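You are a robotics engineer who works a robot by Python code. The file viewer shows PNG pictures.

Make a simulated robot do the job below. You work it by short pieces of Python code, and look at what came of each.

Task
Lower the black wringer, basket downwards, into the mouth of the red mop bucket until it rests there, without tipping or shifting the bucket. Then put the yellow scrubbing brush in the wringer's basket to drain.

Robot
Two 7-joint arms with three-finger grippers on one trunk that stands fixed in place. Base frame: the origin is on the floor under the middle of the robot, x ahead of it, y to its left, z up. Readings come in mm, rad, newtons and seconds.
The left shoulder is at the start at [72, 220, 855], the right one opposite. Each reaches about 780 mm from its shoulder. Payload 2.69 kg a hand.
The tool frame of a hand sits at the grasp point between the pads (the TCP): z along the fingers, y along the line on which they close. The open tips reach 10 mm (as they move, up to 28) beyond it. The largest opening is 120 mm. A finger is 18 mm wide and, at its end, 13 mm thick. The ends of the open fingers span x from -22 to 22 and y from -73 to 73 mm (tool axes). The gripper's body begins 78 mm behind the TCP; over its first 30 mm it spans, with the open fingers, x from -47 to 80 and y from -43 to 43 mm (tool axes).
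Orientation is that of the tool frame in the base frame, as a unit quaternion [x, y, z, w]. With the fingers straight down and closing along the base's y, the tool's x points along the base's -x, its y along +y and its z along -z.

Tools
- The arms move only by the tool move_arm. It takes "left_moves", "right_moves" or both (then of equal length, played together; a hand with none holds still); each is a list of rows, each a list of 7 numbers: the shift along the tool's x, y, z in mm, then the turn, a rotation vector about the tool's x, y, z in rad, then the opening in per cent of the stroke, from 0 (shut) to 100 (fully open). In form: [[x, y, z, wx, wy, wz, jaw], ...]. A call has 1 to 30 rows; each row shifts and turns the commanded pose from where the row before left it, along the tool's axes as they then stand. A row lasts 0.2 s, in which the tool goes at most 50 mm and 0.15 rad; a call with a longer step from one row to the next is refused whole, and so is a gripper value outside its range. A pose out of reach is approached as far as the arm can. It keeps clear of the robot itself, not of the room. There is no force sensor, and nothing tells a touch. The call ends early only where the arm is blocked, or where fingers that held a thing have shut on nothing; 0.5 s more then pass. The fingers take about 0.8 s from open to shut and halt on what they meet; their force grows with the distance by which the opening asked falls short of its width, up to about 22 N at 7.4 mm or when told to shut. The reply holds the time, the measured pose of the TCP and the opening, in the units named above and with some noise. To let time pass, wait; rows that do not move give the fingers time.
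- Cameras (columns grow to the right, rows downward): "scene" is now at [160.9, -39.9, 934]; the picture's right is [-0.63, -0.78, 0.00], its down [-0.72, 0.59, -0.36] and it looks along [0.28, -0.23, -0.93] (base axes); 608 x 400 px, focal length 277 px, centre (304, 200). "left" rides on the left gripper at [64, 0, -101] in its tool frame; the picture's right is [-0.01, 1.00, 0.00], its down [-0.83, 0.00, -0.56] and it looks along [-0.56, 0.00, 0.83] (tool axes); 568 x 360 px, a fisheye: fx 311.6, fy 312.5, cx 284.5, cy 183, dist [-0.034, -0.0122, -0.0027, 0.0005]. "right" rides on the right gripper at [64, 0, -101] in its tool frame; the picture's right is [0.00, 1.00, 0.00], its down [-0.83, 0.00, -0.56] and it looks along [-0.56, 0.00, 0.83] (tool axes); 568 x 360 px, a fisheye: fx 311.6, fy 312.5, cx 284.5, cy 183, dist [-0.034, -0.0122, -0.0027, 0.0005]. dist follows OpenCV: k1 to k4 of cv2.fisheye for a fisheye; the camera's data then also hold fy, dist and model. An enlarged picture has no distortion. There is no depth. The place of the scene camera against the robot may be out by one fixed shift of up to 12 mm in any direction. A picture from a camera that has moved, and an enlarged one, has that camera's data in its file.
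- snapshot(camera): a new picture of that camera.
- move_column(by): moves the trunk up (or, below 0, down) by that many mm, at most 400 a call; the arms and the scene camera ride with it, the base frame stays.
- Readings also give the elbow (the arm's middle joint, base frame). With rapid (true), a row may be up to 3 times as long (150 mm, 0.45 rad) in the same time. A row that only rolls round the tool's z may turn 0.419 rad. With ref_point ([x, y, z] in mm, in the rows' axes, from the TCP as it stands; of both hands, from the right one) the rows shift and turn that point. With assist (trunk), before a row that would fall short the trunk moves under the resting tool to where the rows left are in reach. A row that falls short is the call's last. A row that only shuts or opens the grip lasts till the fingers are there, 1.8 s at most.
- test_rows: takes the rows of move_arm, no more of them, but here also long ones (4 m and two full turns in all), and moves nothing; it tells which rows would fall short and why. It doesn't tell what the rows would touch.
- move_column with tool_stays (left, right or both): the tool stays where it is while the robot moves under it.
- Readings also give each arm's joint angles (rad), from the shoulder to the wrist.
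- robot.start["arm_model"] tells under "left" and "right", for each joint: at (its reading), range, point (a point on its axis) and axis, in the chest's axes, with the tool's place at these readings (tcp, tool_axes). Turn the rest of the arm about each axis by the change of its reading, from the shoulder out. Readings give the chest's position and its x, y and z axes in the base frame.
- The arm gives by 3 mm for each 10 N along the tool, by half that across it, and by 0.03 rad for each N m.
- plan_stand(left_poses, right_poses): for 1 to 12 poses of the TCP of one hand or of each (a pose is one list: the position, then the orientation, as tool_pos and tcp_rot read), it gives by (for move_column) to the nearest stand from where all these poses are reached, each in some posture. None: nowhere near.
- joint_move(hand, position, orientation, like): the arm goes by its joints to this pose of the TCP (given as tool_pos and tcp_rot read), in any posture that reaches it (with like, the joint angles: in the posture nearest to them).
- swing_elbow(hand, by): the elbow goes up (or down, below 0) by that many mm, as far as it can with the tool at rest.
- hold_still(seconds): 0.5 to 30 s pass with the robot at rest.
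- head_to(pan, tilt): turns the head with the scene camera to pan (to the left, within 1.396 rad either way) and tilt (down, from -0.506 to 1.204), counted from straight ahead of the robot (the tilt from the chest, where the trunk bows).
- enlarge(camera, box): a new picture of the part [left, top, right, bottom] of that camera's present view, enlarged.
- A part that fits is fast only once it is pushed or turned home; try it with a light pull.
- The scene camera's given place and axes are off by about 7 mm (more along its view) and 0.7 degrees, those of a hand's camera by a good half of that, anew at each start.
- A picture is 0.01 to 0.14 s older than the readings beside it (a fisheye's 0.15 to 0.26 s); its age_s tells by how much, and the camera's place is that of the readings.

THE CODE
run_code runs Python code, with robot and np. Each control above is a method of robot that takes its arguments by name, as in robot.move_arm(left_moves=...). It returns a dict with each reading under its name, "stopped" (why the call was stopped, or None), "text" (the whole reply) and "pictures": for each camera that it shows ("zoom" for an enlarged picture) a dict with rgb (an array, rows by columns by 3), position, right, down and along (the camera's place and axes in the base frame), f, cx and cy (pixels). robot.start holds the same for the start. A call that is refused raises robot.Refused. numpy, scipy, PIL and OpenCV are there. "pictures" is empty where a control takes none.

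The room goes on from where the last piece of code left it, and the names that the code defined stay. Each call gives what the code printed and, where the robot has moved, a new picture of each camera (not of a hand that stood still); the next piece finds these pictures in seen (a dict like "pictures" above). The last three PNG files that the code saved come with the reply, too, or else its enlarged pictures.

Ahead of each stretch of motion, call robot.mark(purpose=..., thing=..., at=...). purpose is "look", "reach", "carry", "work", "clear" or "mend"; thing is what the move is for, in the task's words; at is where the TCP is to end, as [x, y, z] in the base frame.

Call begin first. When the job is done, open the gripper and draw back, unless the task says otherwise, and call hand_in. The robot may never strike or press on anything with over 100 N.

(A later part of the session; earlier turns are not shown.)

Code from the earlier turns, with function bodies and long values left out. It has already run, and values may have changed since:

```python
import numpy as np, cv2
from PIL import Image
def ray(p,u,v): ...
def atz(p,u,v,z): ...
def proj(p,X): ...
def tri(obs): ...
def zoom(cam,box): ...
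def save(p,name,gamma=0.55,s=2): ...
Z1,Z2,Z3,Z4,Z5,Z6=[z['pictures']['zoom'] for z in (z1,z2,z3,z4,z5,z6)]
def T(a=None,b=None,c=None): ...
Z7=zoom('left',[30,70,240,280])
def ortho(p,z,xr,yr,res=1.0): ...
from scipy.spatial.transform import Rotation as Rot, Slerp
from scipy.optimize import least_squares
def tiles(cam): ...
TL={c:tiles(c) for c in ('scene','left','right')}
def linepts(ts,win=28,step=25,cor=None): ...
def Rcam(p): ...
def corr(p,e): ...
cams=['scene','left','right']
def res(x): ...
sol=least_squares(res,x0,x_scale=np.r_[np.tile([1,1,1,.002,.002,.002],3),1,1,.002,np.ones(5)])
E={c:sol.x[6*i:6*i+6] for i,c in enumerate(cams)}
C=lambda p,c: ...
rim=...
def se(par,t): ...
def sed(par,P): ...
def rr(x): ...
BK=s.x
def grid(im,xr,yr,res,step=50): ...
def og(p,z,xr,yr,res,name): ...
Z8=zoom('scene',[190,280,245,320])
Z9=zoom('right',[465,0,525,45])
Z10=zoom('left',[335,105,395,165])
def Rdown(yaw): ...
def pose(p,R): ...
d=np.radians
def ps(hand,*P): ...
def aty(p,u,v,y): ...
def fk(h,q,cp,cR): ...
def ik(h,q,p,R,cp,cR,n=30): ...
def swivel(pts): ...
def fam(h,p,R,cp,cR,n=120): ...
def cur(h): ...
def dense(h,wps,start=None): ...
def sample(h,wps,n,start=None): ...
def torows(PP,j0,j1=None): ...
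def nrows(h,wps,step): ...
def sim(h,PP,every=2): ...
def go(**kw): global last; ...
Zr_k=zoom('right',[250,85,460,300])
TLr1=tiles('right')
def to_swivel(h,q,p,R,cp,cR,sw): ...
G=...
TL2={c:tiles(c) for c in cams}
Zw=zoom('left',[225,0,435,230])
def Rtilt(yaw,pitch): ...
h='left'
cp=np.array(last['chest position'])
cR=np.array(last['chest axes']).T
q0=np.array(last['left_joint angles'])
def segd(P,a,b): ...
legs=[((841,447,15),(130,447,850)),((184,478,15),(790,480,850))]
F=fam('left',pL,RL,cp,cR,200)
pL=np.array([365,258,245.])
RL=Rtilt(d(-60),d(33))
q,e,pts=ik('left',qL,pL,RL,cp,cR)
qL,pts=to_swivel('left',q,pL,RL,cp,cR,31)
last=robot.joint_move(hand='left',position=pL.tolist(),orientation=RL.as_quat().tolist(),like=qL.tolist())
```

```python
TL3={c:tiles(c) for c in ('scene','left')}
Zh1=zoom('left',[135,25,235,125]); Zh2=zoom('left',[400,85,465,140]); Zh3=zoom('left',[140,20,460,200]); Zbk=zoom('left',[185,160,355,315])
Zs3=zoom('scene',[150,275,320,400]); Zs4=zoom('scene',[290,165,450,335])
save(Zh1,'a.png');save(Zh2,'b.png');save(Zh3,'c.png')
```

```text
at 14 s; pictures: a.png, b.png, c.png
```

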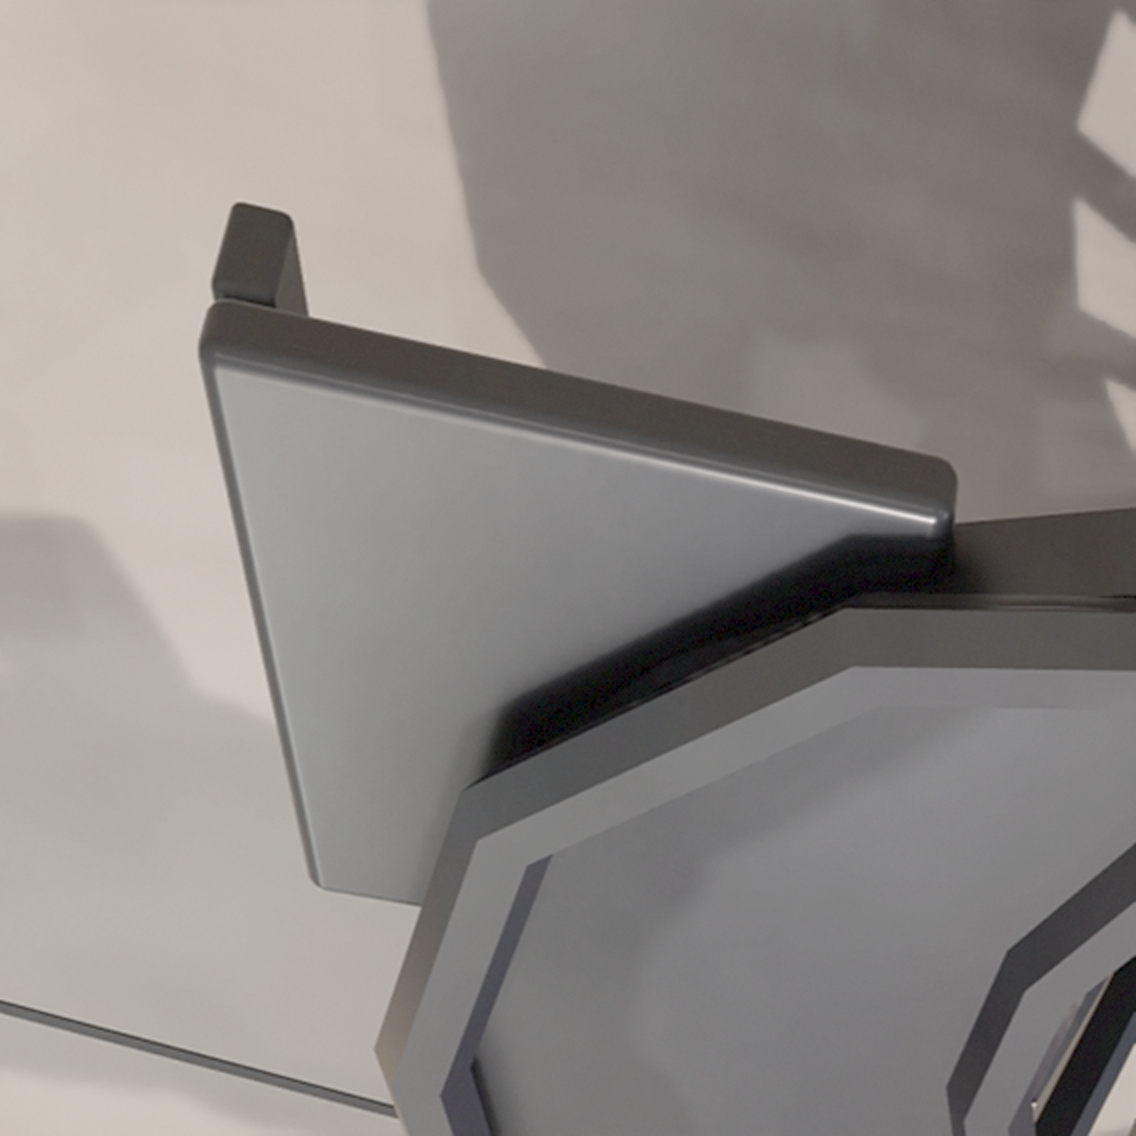

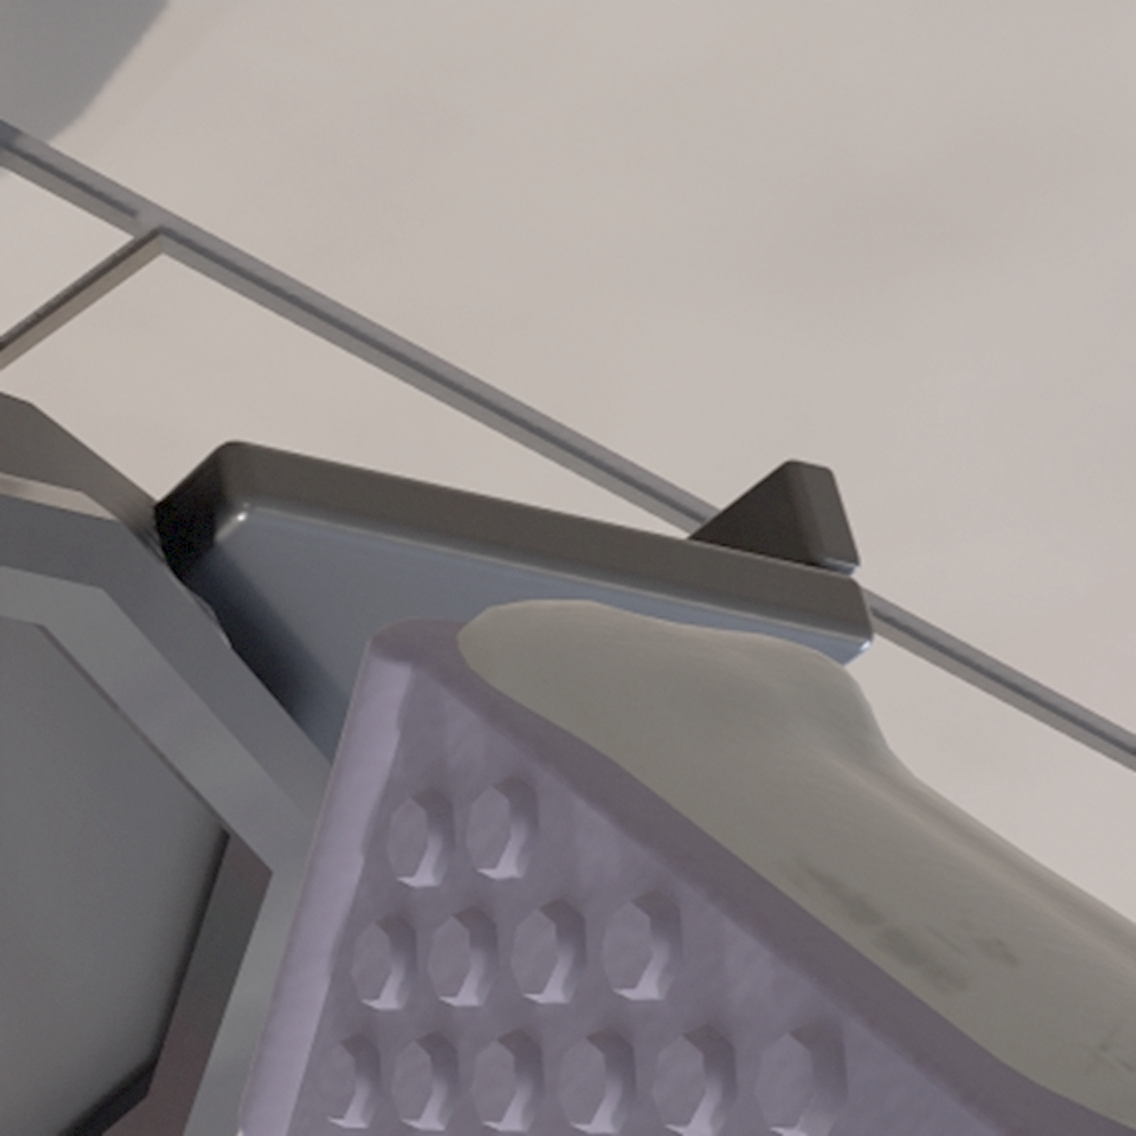

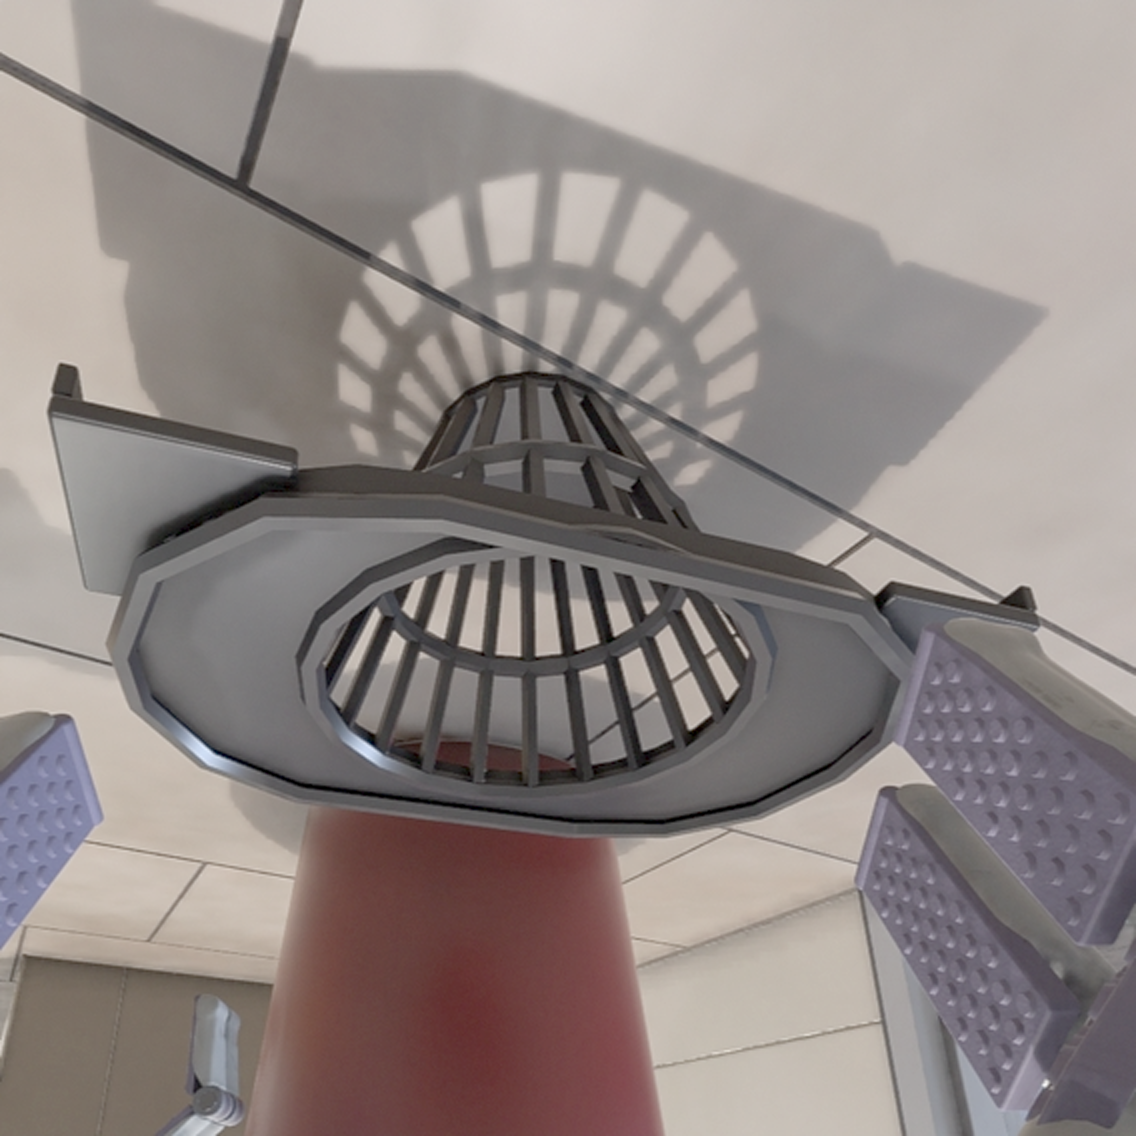

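```python
VIEWS={'s0':('scene',TL['scene']),'l0':('left',TL['left']),'r0':('right',TL['right']),'r1':('right',TLr1),'l2':('left',TL2['left']),'r2':('right',TL2['right']),'s3':('scene',TL3['scene']),'l3':('left',TL3['left'])}
LPV={k:linepts(ts,win=14,step=20,cor=lambda t,c=c:C(t,c)) for k,(c,ts) in VIEWS.items()}
print({k:len(v) for k,v in LPV.items()})
def lineres(q,lp,g):
    y0,sp,yaw=g[:3]; xo=g[3:]
    val=np.array([y0-sp*i for i in range(5)]+[xo[0],xo[0]+2*sp,xo[1],xo[2],xo[3],xo[4],xo[4]+2*sp])
    li=np.array([a[0] for a in lp]); D=np.array([a[1] for a in lp])@Rcam(q).T
    P=q['position']-D*(q['position'][2]/D[:,2])[:,None]
    X=P[:,0]*np.cos(yaw)+P[:,1]*np.sin(yaw); Y=-P[:,0]*np.sin(yaw)+P[:,1]*np.cos(yaw)
    dist=np.linalg.norm(P-q['position'],axis=1); sg=0.15+0.0003*dist**2/q['position'][2]
    return (np.where(li<5,Y,X)-val[li])/sg
def rob(e): return np.sign(e)*np.sqrt(np.log1p(e*e))
def calib():
    global E,EV,G
    ks=list(VIEWS)
    def res2(x):
        Em={c:x[6*i:6*i+6] for i,c in enumerate(cams)}; g=x[18:26]; r=[]
        for i,k in enumerate(ks):
            c,ts=VIEWS[k]; dv=x[26+6*i:32+6*i]
            r.append(rob(lineres(corr(ts[0],Em[c]+dv),LPV[k],g)))
            r.append(dv[:3]/(4 if c=='scene' else .7)); r.append(dv[3:]/.002)
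        r+=[Em['scene'][:3]/8,Em['scene'][3:]/0.008]
        for c in ('left','right'): r+=[Em[c][:3]/2.5,Em[c][3:]/0.005]
        return np.concatenate(r)
    x0=np.r_[sol.x,np.zeros(6*len(ks))]
    s2=least_squares(res2,x0,x_scale=np.r_[np.tile([1,1,1,.002,.002,.002],3),1,1,.002,np.ones(5),np.tile([1,1,1,.002,.002,.002],len(ks))])
    print(s2.cost,s2.x[:18].reshape(3,6),s2.x[18:26],s2.x[26:].reshape(-1,6),sep='\n')
    E={c:s2.x[6*i:6*i+6] for i,c in enumerate(cams)}; G=s2.x[18:26]
    EV={k:E[VIEWS[k][0]]+s2.x[26+6*i:32+6*i] for i,k in enumerate(ks)}
calib()
CV=lambda p,k: corr(p,EV[k])
def T2(*obs): return tri([(CV(p,k),u/2-.25,v/2-.25) for k,p,(u,v) in obs])
print('near tab outer top',T2(('s0',Z8,(545,690)),('r0',Z9,(820,280)),('l3',Zh1,(200,358))))
print('near tab inner top',T2(('s0',Z8,(900,250)),('r0',Z9,(450,383)),('l3',Zh1,(312,889))))
print('near tab root top',T2(('s0',Z8,(224,404)),('l2',Zw,(901,178)),('l3',Zh1,(953,522))))
print('far tab outer top',T2(('s0',Z1,(252,311)),('l0',Z10,(810,708)),('r0',Z5,(475,987)),('l3',Zh2,(877,646))))
print('rim v',T2(('s0',Z8,(625,331)),('l2',Zw,(713,11)),('l3',Zh1,(479,841)),('r0',Z9,(616,455))))
print('rim v',T2(('s0',Z8,(268,383)),('l3',Zh1,(852,667)),('r0',Z9,(733,601))))
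print('rim inner v',T2(('s0',Z8,(612,295)),('l2',Zw,(698,43)),('l3',Zh1,(527,865)),('r0',Z9,(598,485))))
save(Zbk,'a.png');save(Zs4,'b.png');save(Zs3,'c.png')
```

```text
{'s0': 191, 'l0': 194, 'r0': 164, 'r1': 117, 'l2': 110, 'r2': 74, 's3': 103, 'l3': 71}
96.95434986351727
[[-1.0933  4.0005  5.5551 -0.0101  0.005   0.0049]
 [ 2.7724  3.0648 -4.0189  0.0019 -0.0018  0.0019]
 [ 1.232   1.4014 -1.5411 -0.0091 -0.0013  0.0076]]
[465.8063 300.2296  -0.0015 328.7374 635.7651 232.5749 455.6461 322.5205]
[[-0.3458  0.2229  0.6229 -0.0002 -0.0002  0.0001]
 [ 1.0575 -1.2222  0.3914  0.0012 -0.0015  0.0013]
 [-0.2884  0.4042  1.0125  0.0008  0.0001  0.002 ]
 [-0.8195  0.5239 -0.9038 -0.0048 -0.0015 -0.0012]
 [-0.7747  0.0551 -1.0088  0.0015 -0.001  -0.0001]
 [ 1.2045 -0.8182 -0.2295  0.0026  0.0012  0.0004]
 [ 0.0723  0.7772  0.7658 -0.0004  0.0006  0.0002]
 [-0.0655  1.4074  0.3023 -0.0024  0.0022 -0.0009]]
near tab outer top (array([294.5, 163.7, 117. ]), [0.8, 0.5, 0.3])
near tab inner top (array([310.8,  95. , 116.6]), [0.7, 0.5, 0.2])
near tab root top (array([353.4, 178. , 117.4]), [1.1, 0.4, 0.9])
far tab outer top (array([597.9, 236.4, 117.1]), [1.6, 1.0, 0.2, 0.3])
rim v (array([323.9, 128.1, 128.7]), [1.1, 0.7, 0.4, 0.4])
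rim v (array([348.8, 168.5, 128.5]), [0.7, 0.3, 0.4])
rim inner v (array([328.9, 126.6, 128.8]), [0.9, 0.4, 0.1, 0.5])
at 14 s; pictures: a.png, b.png, c.png
```

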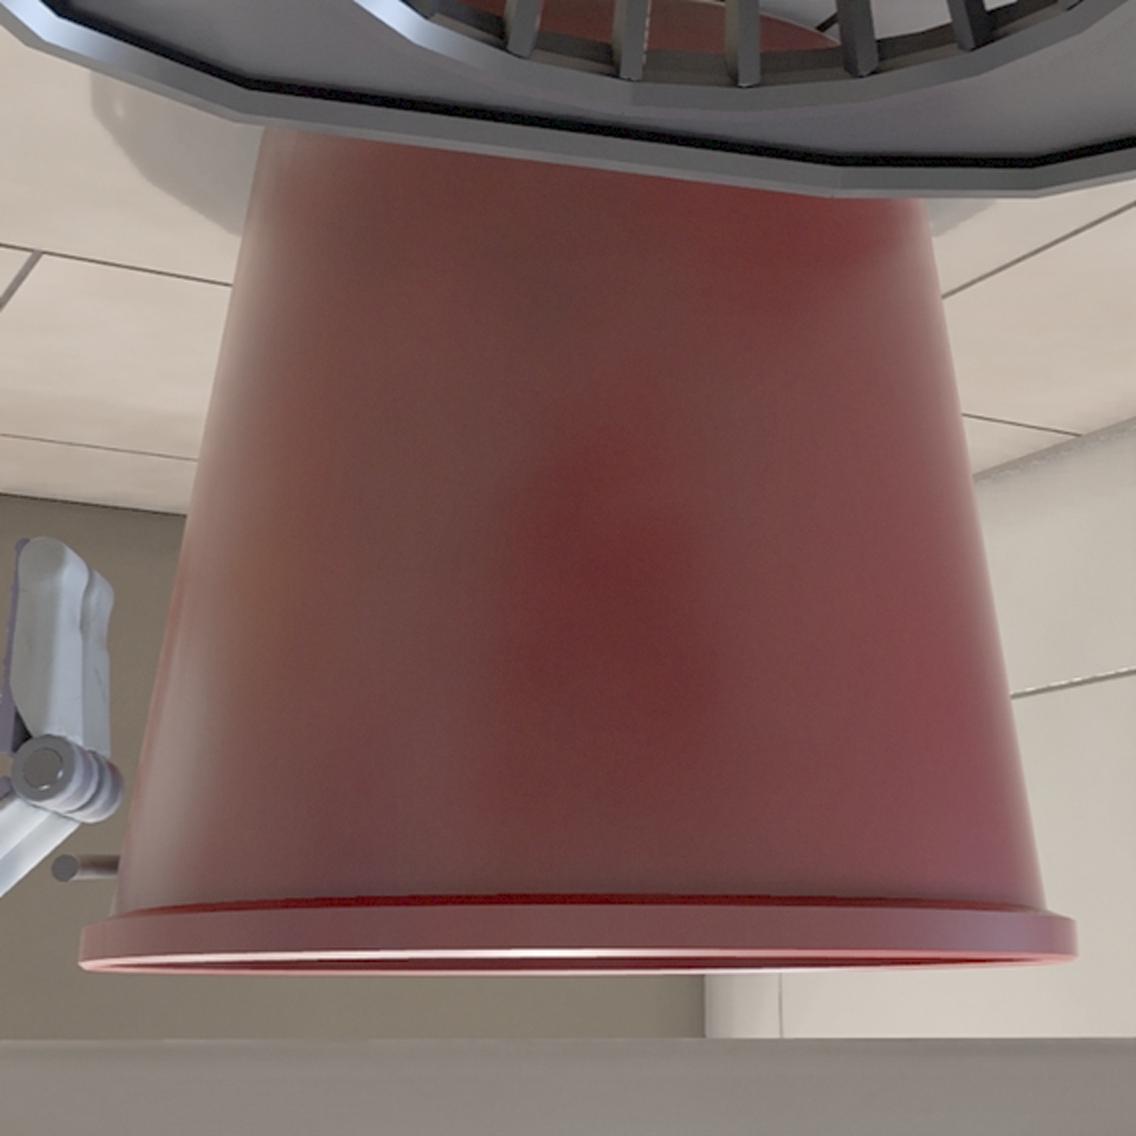

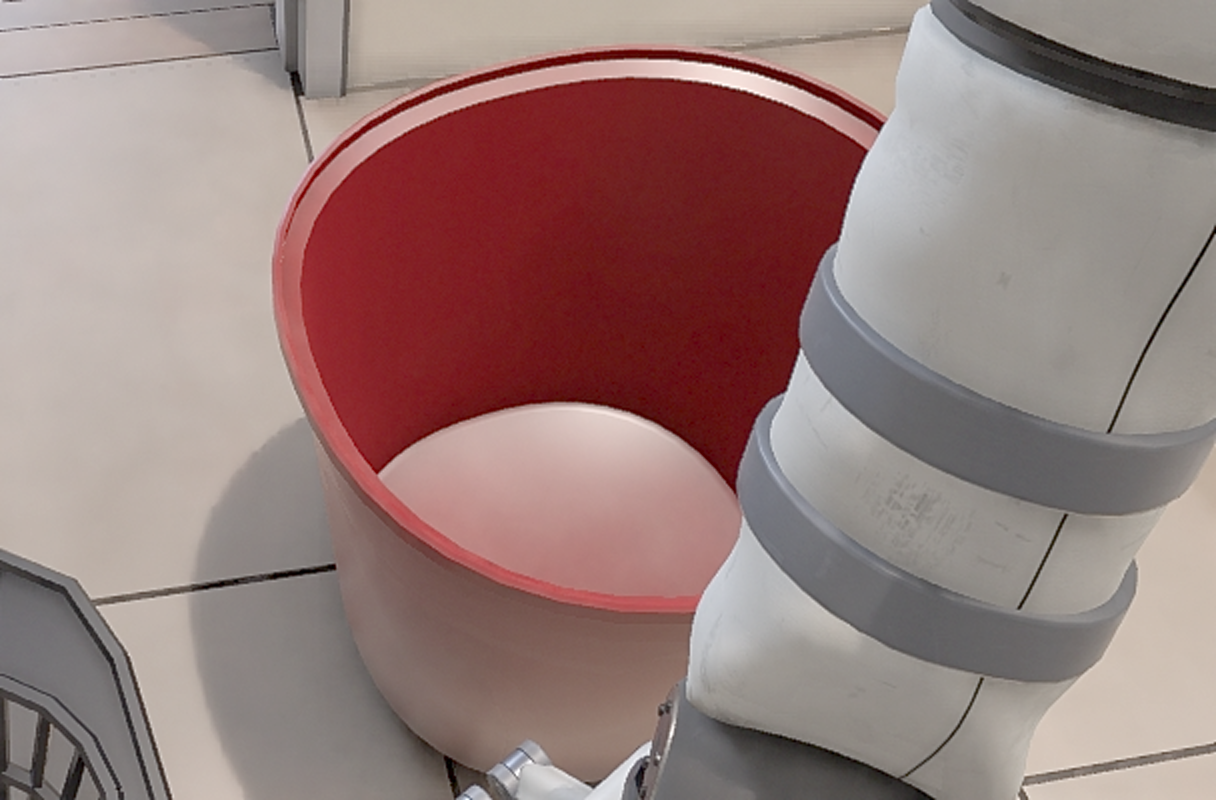

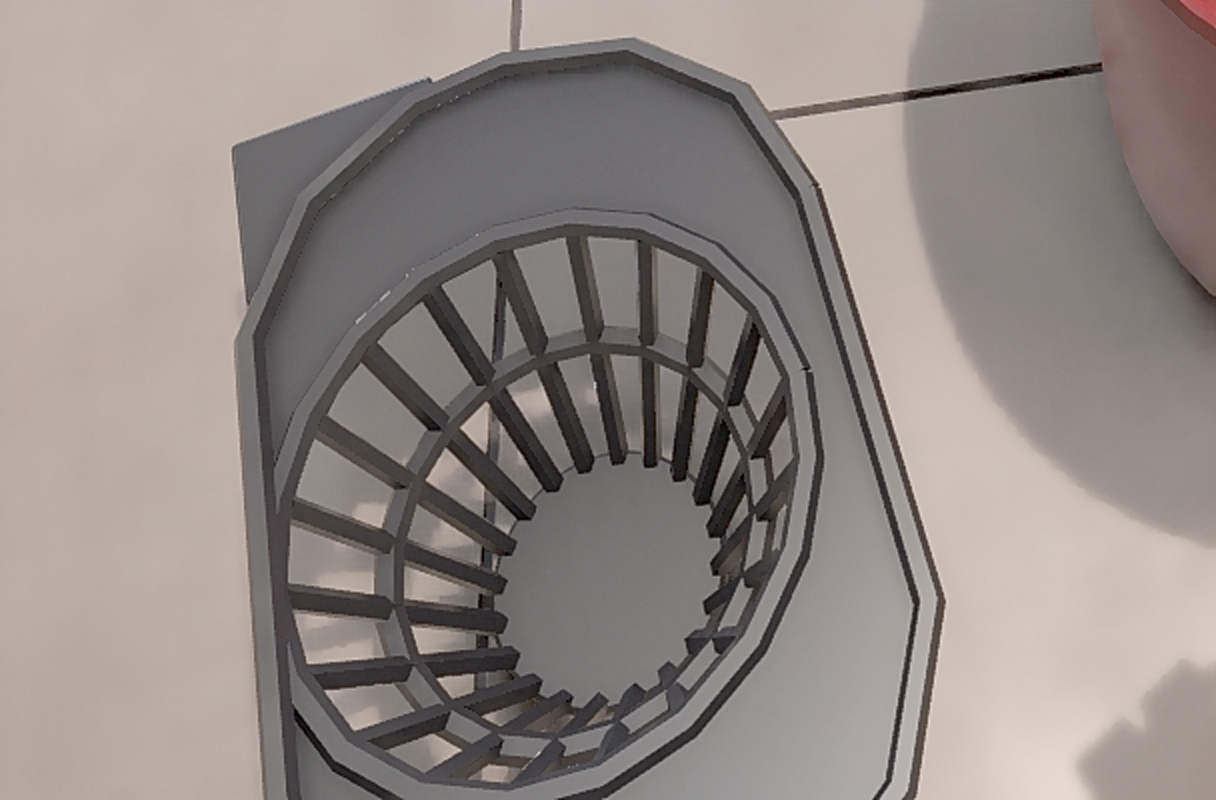

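```python
WY=np.arctan2(72.7,303.4); Wu=np.array([np.cos(WY),np.sin(WY),0]); Wv=np.array([-np.sin(WY),np.cos(WY),0]); W0=np.array([446.2,200.05,0])  # origin: middle of the tabs' +v edge
def toW(P): P=np.array(P)-W0; return np.array([P@Wu,P@Wv,P[2]]).round(1)
def onv(p,u,v,vv=0):
    o,dd=ray(p,u/2-.25,v/2-.25); return toW(o+dd*((W0+vv*Wv-o)@Wv)/(dd@Wv))
for n,(u,v) in dict(tabtop=(200,355),tabbot=(211,300),hookout=(233,201),hookin=(293,213),hookin_top=(273,306),root=(956,460)).items(): print(n,onv(CV(Zh1,'l3'),u,v))
for n,(u,v) in dict(tabtop=(877,643),tabbot=(858,580),hookout=(832,466),hookin=(790,459),root=(228,440)).items(): print(n,onv(CV(Zh2,'l3'),u,v))
for vv in (0,-2,-5): print('plate bottom',[onv(CV(Zh3,'l3'),u,v,vv) for u,v in ((355,463),(480,482),(700,530),(800,556))])
rim2={'s0':rim['scene'],'r0':rim['right'],'l0':rim['left'],
 'r1':(Zr_k,[(82,715),(92,780),(130,850),(200,912),(300,964),(400,996),(510,1014),(620,1005),(740,967),(850,914),(930,858),(104,600),(142,515),(220,420),(320,320),(420,242),(520,186),(640,146),(760,128),(860,137),(940,158)]),
 's3':(Zs4,[(272,270),(285,210),(320,156),(400,100),(500,64),(620,46),(720,50),(820,80),(880,115),(283,340),(320,425),(380,497),(450,552),(530,589),(620,608),(690,611)])}
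rim2['r0']=(Z6,[p for p in rim['right'][1]]); 
def rr(x):
    r=[sed(x[:6],np.array([atz(CV(p,k),u/2-.25,v/2-.25,x[6]) for u,v in pts])) for k,(p,pts) in rim2.items()]
    P=se(x[:6],np.linspace(0,2*np.pi,1500)); uv=proj(CV(Zbk,'l3'),np.c_[P,np.full(len(P),x[6])])*2+.5
    r.append([(uv[:,0].min()-79)*.6,(uv[:,0].max()-1078)*.6,(uv[:,1].mean()-958)*.6])
    return np.concatenate(r)
s=least_squares(rr,BK,loss='soft_l1',f_scale=.6); print(s.x,np.round(s.fun,1)); BK=s.x
led={'s0':(Z2,[(302,380),(325,295),(380,222),(460,152),(550,110),(640,97),(730,112),(810,158),(868,222),(889,300),(870,380)]),
     'r0':(Z6,[(111,660),(135,530),(215,428),(330,360),(450,320),(640,302),(750,320),(840,362),(905,435),(140,790),(220,890),(330,940),(450,950),(600,930),(740,880)]),
     'r1':(Zr_k,[(125,700),(150,800),(230,880),(350,937),(500,963),(650,948),(780,903),(880,846),(165,545),(250,430),(400,285),(520,213),(650,172),(760,164),(860,177)])}
def rl(x): return np.concatenate([sed(x[:6],np.array([atz(CV(p,k),u/2-.25,v/2-.25,x[6]) for u,v in pts])) for k,(p,pts) in led.items()])
s=least_squares(rl,BK-[0,0,12,12,0,0,10],loss='soft_l1',f_scale=.6); print(s.x,np.round(s.fun,1)); LD=s.x
print('handle end',T2(('s0',Z2,(826,516)),('r0',Z6,(482,241)),('l0',Z7,(451,304)),('r1',Zr_k,(193,365)),('l3',Zbk,(65,868))))
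OUT=np.array([toW(atz(CV(Zw,'l2'),u/2-.25,v/2-.25,124)) for u,v in ((466,-2),(716,2),(884,146),(938,360),(912,880),(740,1063),(598,1096),(452,1094),(332,1034),(250,926),(110,469),(150,248),(305,63))]); print(OUT)
RING=np.array([toW(atz(CV(Zw,'l2'),u/2-.25,v/2-.25,124)) for u,v in ((653,302),(535,313),(420,362),(330,446),(274,546),(257,643),(767,334),(857,405))])
s=least_squares(lambda x:np.hypot(RING[:,0]-x[0],RING[:,1]-x[1])-x[2],[0,-80,84]);print('ring',s.x,s.fun)
```

```text
tabtop [-155.7   -0.   117. ]
tabbot [-156.    -0.   110.8]
hookout [-156.4   -0.    99.2]
hookin [-151.7   -0.    98.9]
hookin_top [-151.4    0.   109.9]
root [-94.9  -0.  110.2]
tabtop [156.5   0.  116.9]
tabbot [156.5   0.  110.7]
hookout [157.5   0.   99.1]
hookin [153.1  -0.   99.4]
root [ 96.1  -0.  110.7]
plate bottom [array([-79.6,   0. , 111. ]), array([-43.9,  -0. , 107.8]), array([ 26.6,   0. , 107.2]), array([ 62. ,  -0. , 108.7])]
plate bottom [array([-79.4,  -2. , 108.9]), array([-43.4,  -2. , 105.6]), array([ 27.9,  -2. , 105.1]), array([ 63.7,  -2. , 106.6])]
plate bottom [array([-79.2,  -5. , 105.8]), array([-42.6,  -5. , 102.5]), array([ 29.9,  -5. , 101.9]), array([ 66.3,  -5. , 103.5])]
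[ 609.7301 -226.4295  150.3111  167.2745    2.2816    0.1615  286.6878] [-0.1  0.3 -0.7 -1.9 -1.   0.   0.7  0.8  1.5  1.1  0.6  0.4  1.6  1.9  1.9  1.4  0.5 -0.2  0.2  1.6  1.6  0.4 -0.2 -1.1 -1.1 -0.1  0.4 -0.5  0.2
  0.2 -0.1 -0.8 -0.5 -0.2  0.9 -0.2 -2.7 -1.4  1.3  0.7  0.2 -1.  -1.4 -0.2 -0.2  0.  -0.2 -1.2 -0.4  0.5 -0.2 -0.3 -1.7 -0.5  0.1  1.3  2.1  2.1
  3.1  1.7  0.8  0.6 -0.7  0.3 -0.1 -0.   0.1  0.3 -0.1 -1.2 -2.2 -2.8  0.9  2.2  0.4  0.2 -2.5  0.3  1.9  0.5 -0.1  0.4  0.7  0.3  0.4 -0.6 -0.9
  0.1 -0.2 -0.4 -1.3 -0.1 -0.4  1.3  1.1 -0.5 -0.3 -0.8 -2.6 -2.1 -1.5 -1.2 -0.6 -0.6 -0.  -0.5]
[ 608.9878 -226.4703  137.9261  154.2721    2.2929    0.1888  276.0997] [ 0.4 -0.  -0.5  0.8 -1.2 -2.1 -0.3 -0.1 -0.2  0.4  0.9 -1.3 -0.4 -0.  -0.4  0.3 -1.  -1.2 -0.4  0.1  0.6  0.4  0.4 -0.4 -0.8 -1.  -0.   1.4  1.
 -0.2 -1.6  0.9  4.1  5.2  0.5 -0.5 -0.1  0.5  0.4  0.   0.2]
handle end (array([ 453.5, -251.6,  262. ]), [1.2, 0.9, 0.7, 0.3, 0.2])
[[-149.7  -88.2  124. ]
 [-136.7  -38.9  124. ]
 [-103.    -5.6  124. ]
 [ -56.5    6.9  124. ]
 [  89.3    3.7  124. ]
 [ 148.9  -50.1  124. ]
 [ 152.2  -97.3  124. ]
 [ 139.6 -145.   124. ]
 [ 104.9 -178.2  124. ]
 [  58.  -192.7  124. ]
 [ -79.9 -189.5  124. ]
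 [-122.7 -164.9  124. ]
 [-147.1 -122.7  124. ]]
ring [ -2.4653 -83.7467  86.7742] [-0.1746 -0.237   0.2713  0.1058  0.1698 -0.243  -0.0982  0.2058]
at 14 s; pictures: none, as the robot has not moved
```

```python
h='right'
RC=W0-84*Wv-1*Wu; ga=d(42.5); gdir=np.array([np.cos(ga),np.sin(ga),0])
Rg=Rdown(ga-np.pi/2)*Rot.from_euler('x',d(-7)); print(Rg.as_matrix())
Pg=RC-110.7*gdir+[0,0,124.5]-Rg.apply([0,0,8.5]); print(Pg)
pre=Pg-Rg.apply([0,0,40])
wp=[(pre+[-6,-25,22],Rg),(pre,Rg)]
PP=sample(h,wp,nrows(h,wp,40)); sim(h,PP)
rows=torows(PP,100,82); t=robot.test_rows(right_moves=rows+[[0,0,40,0,0,0,82]])['text']; print(t)
if 'every row' in t:
    robot.mark(purpose='reach',thing='black wringer',at=Pg.tolist())
    go(right_moves=rows)
    Zp=zoom('left',[110,110,290,290]); save(Zp,'a.png')
```

```text
[[-0.6756  0.7318  0.0899]
 [ 0.7373  0.6706  0.0823]
 [ 0.      0.1219 -0.9925]]
[382.421   42.6417 132.9366]
right 0 [ 354. -142.  210.] [ 2.63 -0.05  0.26  2.12  0.69  0.4   0.53] 0.0 elbow [ 416. -199.  687.] wrist [ 354. -141.  430.] 19
right 2 [ 357. -100.  209.] [ 2.62 -0.14  0.33  2.08  0.7   0.42  0.52] 0.0 elbow [ 413. -169.  684.] wrist [ 349. -106.  429.] 22
right 4 [366. -29. 203.] [ 2.61 -0.34  0.39  1.95  0.79  0.39  0.49] 0.0 elbow [ 397. -112.  679.] wrist [348. -45. 422.] 23
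right 6 [376.  30. 183.] [ 2.46 -0.34  0.52  1.72  1.16  0.49  0.03] 0.0 elbow [ 398. -110.  640.] wrist [357.  12. 402.] 36
right 7 [379.  39. 173.] [ 2.43 -0.37  0.5   1.65  1.21  0.48 -0.01] 0.0 elbow [ 394. -102.  630.] wrist [359.  21. 391.] 36
every row is in reach
time_s: 15.8
left_tool_pos: [364.9, 257.6, 245.0]
left_tcp_rot: [0.478, 0.831, -0.142, 0.246]
left_finger_gap: 119.8
left_joint angles: [2.576, 0.222, -0.415, 2.164, -1.154, 1.059, -0.363]
left_elbow: [407.1, 297.7, 670.4]
right_tool_pos: [380.5, 40.7, 172.9]
right_tcp_rot: [0.404, 0.913, 0.055, 0.023]
right_finger_gap: 98.1
right_joint angles: [2.391, -0.309, 0.564, 1.648, 1.208, 0.55, -0.08]
right_elbow: [399.5, -118.1, 619.8]
right joints allow a turn about the tool's z of: [4.363, -0.175]
trunk travel left (down, up): [-23.0, 415.0]
chest position: [113.5, 1.1, 661.8]
chest axes: [[0.6743, 0.0001, -0.7385], [0.0, 1.0, 0.0001], [0.7385, 0.0, 0.6743]]
head pan, tilt: [-0.152, 0.799]
at 16 s; pictures: scene, right, a.png
```

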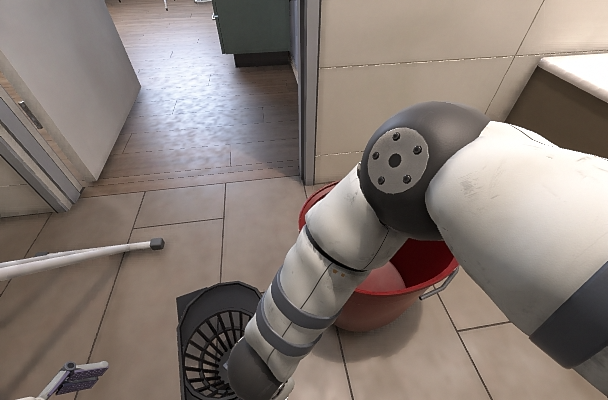

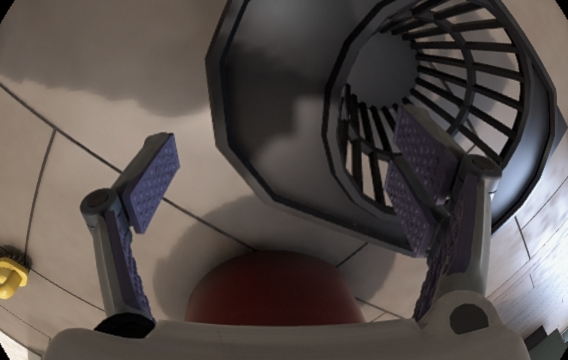

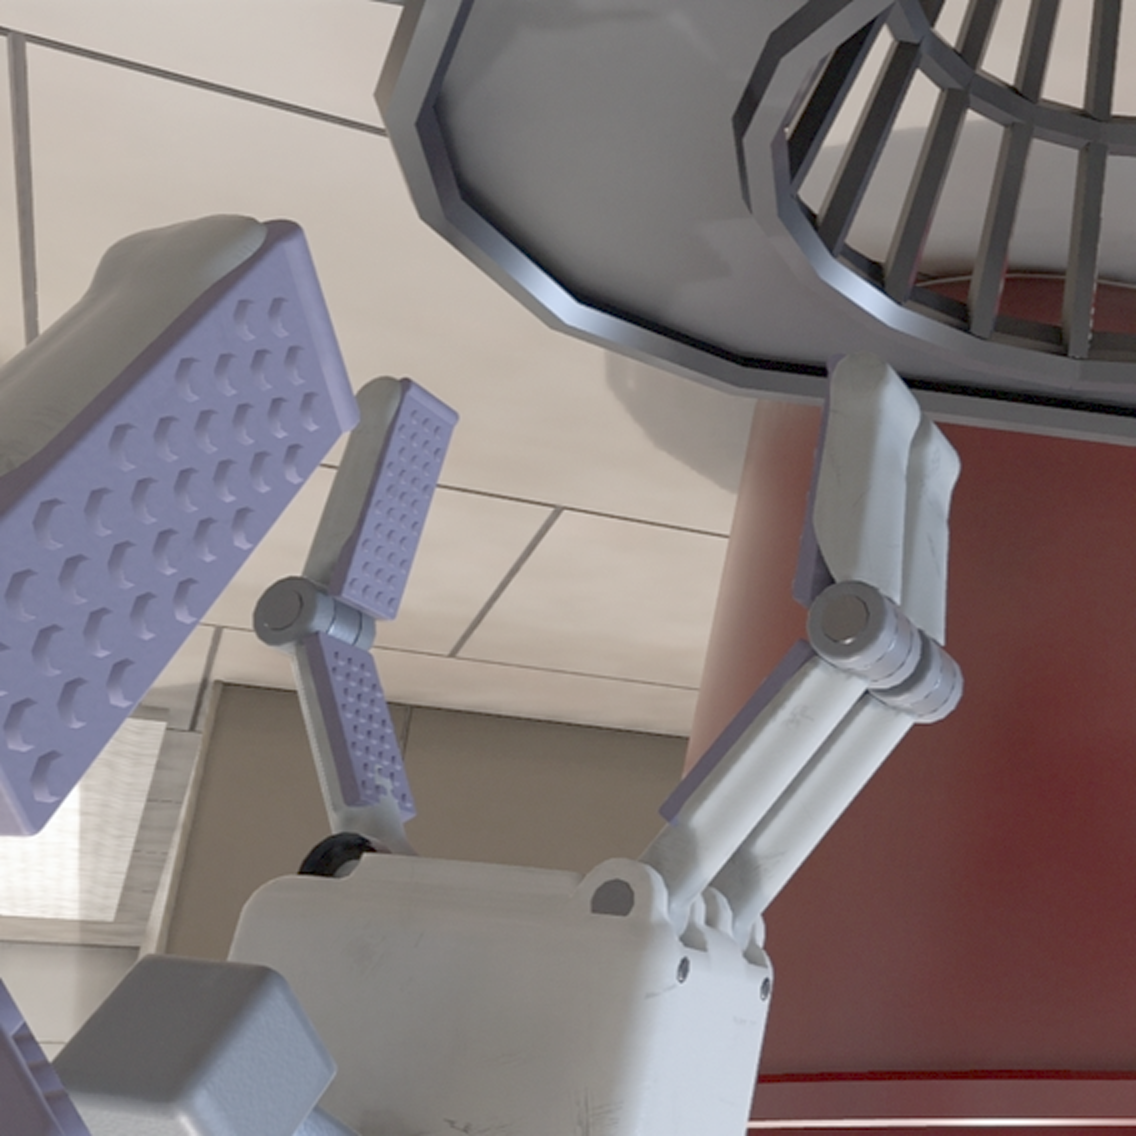

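```python
Zq=zoom('right',[130,20,470,260]); save(Zq,'a.png')
pR,RR=cur('right')
def toT(P): return RR.inv().apply(np.array(P)-pR).round(1)
def ontool(p,u,v,ax,val,s=2):
    o,dd=ray(p,u/s-.25*(s-1),v/s-.25*(s-1)); o=RR.inv().apply(o-pR); dd=RR.inv().apply(dd); return (o+dd*(val-o[ax])/dd[ax]).round(1)
L=CV(Zp,'l3')
for n,(u,v,x) in dict(thumbtip=(411,379,9),thumbtip2=(459,414,-9),thumbknuck=(279,609,10),fknuck=(845,618,23),fbase=(612,898,26),ftip=(838,358,22),padroot=(335,598,9)).items(): print(n,ontool(L,u,v,0,x))
Rr=C(seen['right'],'right')
for n,(u,v,y) in dict(thumbtip=(174,133,-49),thumbtip2=(180,163,-49),ftip=(399,106,49),ftip2=(385,180,49)).items(): print(n,ontool(Rr,u,v,1,y,1))
xr,yr=(300,520),(-40,180)
im=grid(ortho(C(Zq,'right'),126.5,xr,yr,.25),xr,yr,.25)
def px(P): return (int((yr[1]-P[1])/.25),int((xr[1]-P[0])/.25))
for a,b in (([-9,-36,4],[9,-36,4]),([-22,36,13],[-4,36,13]),([22,36,13],[4,36,13]),([0,-36,4],[0,110,22])):
    cv2.line(im,px(Pg+Rg.apply(a)),px(Pg+Rg.apply(b)),(255,0,0),2)
Image.fromarray(im).save('b.png')
```

```text
thumbtip [  9.  -44.9  14.9]
thumbtip2 [ -9.  -45.2  14.9]
thumbknuck [ 10.  -58.5 -35.6]
fknuck [ 23.   65.6 -35.4]
fbase [ 26.   35.1 -85.3]
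ftip [22.  54.8 14.4]
padroot [  9.  -47.5 -32.5]
thumbtip [  8.5 -49.   20.6]
thumbtip2 [ -7.7 -49.   21. ]
ftip [23.6 49.  13.9]
ftip2 [-14.2  49.   15. ]
at 16 s; pictures: a.png, b.png
```

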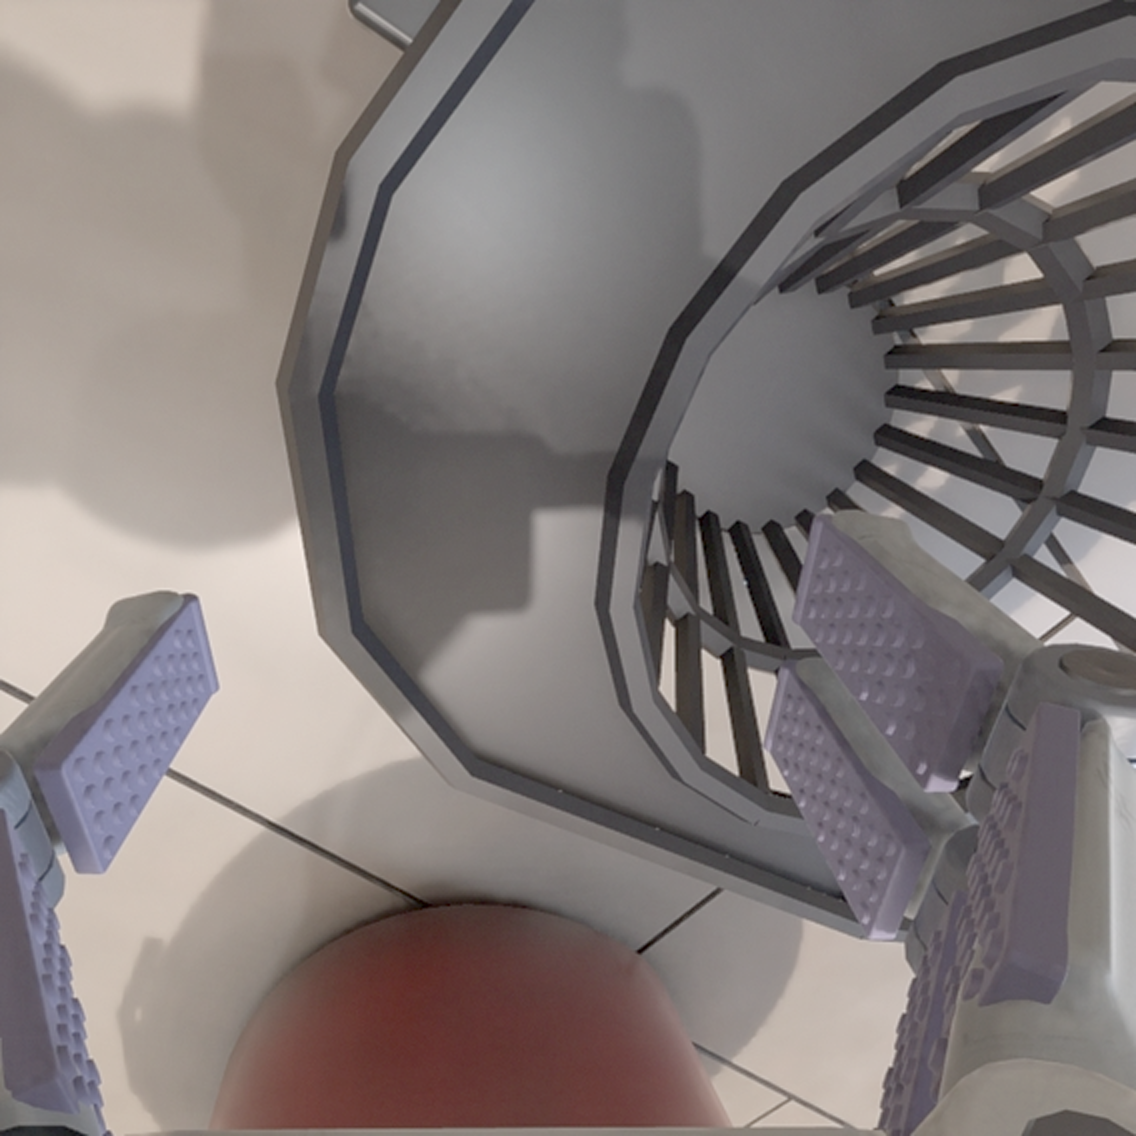

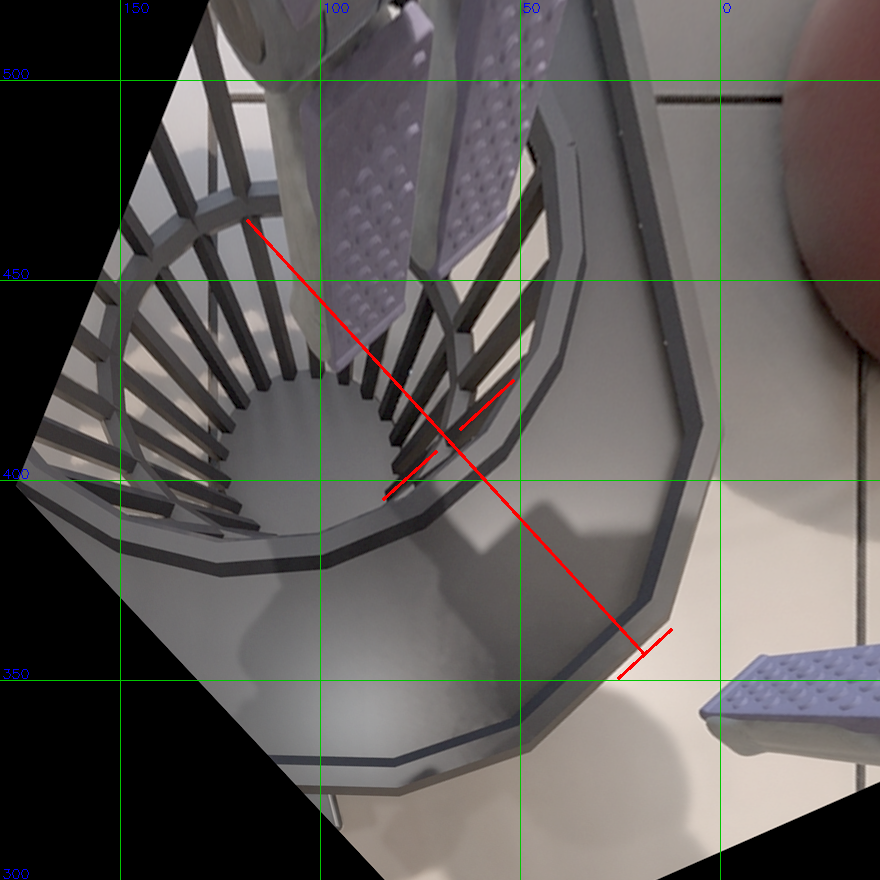

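```python
Pg2=Pg+Rg.apply([0,-0.5,3])
wp=[(Pg2,Rg)]; rows=torows(sample(h,wp,4),82,76)
robot.mark(purpose='reach',thing='black wringer',at=Pg2.tolist())
go(right_moves=rows+[[0,0,0,0,0,0,66],[0,0,0,0,0,0,45]])
Zp2=zoom('left',[130,90,290,250]); save(Zp2,'a.png'); Zq2=zoom('right',[150,50,420,260]); save(Zq2,'b.png')
```

```text
time_s: 18.0
left_tool_pos: [364.9, 257.6, 244.9]
left_tcp_rot: [0.478, 0.831, -0.143, 0.246]
left_finger_gap: 119.8
left_joint angles: [2.576, 0.222, -0.415, 2.164, -1.154, 1.059, -0.363]
left_elbow: [407.1, 297.7, 670.4]
right_tool_pos: [381.7, 41.1, 129.8]
right_tcp_rot: [0.402, 0.913, 0.06, 0.028]
right_finger_gap: 73.5
right_joint angles: [2.162, -0.204, 0.644, 1.496, 1.094, 0.665, -0.216]
right_elbow: [394.9, -145.8, 558.2]
right joints allow a turn about the tool's z of: [4.363, -0.698]
trunk travel left (down, up): [-23.0, 415.0]
chest position: [113.5, 1.1, 661.7]
chest axes: [[0.6743, 0.0, -0.7384], [0.0, 1.0, 0.0], [0.7384, 0.0, 0.6743]]
head pan, tilt: [-0.152, 0.799]
at 18 s; pictures: scene, right, a.png, b.png
```

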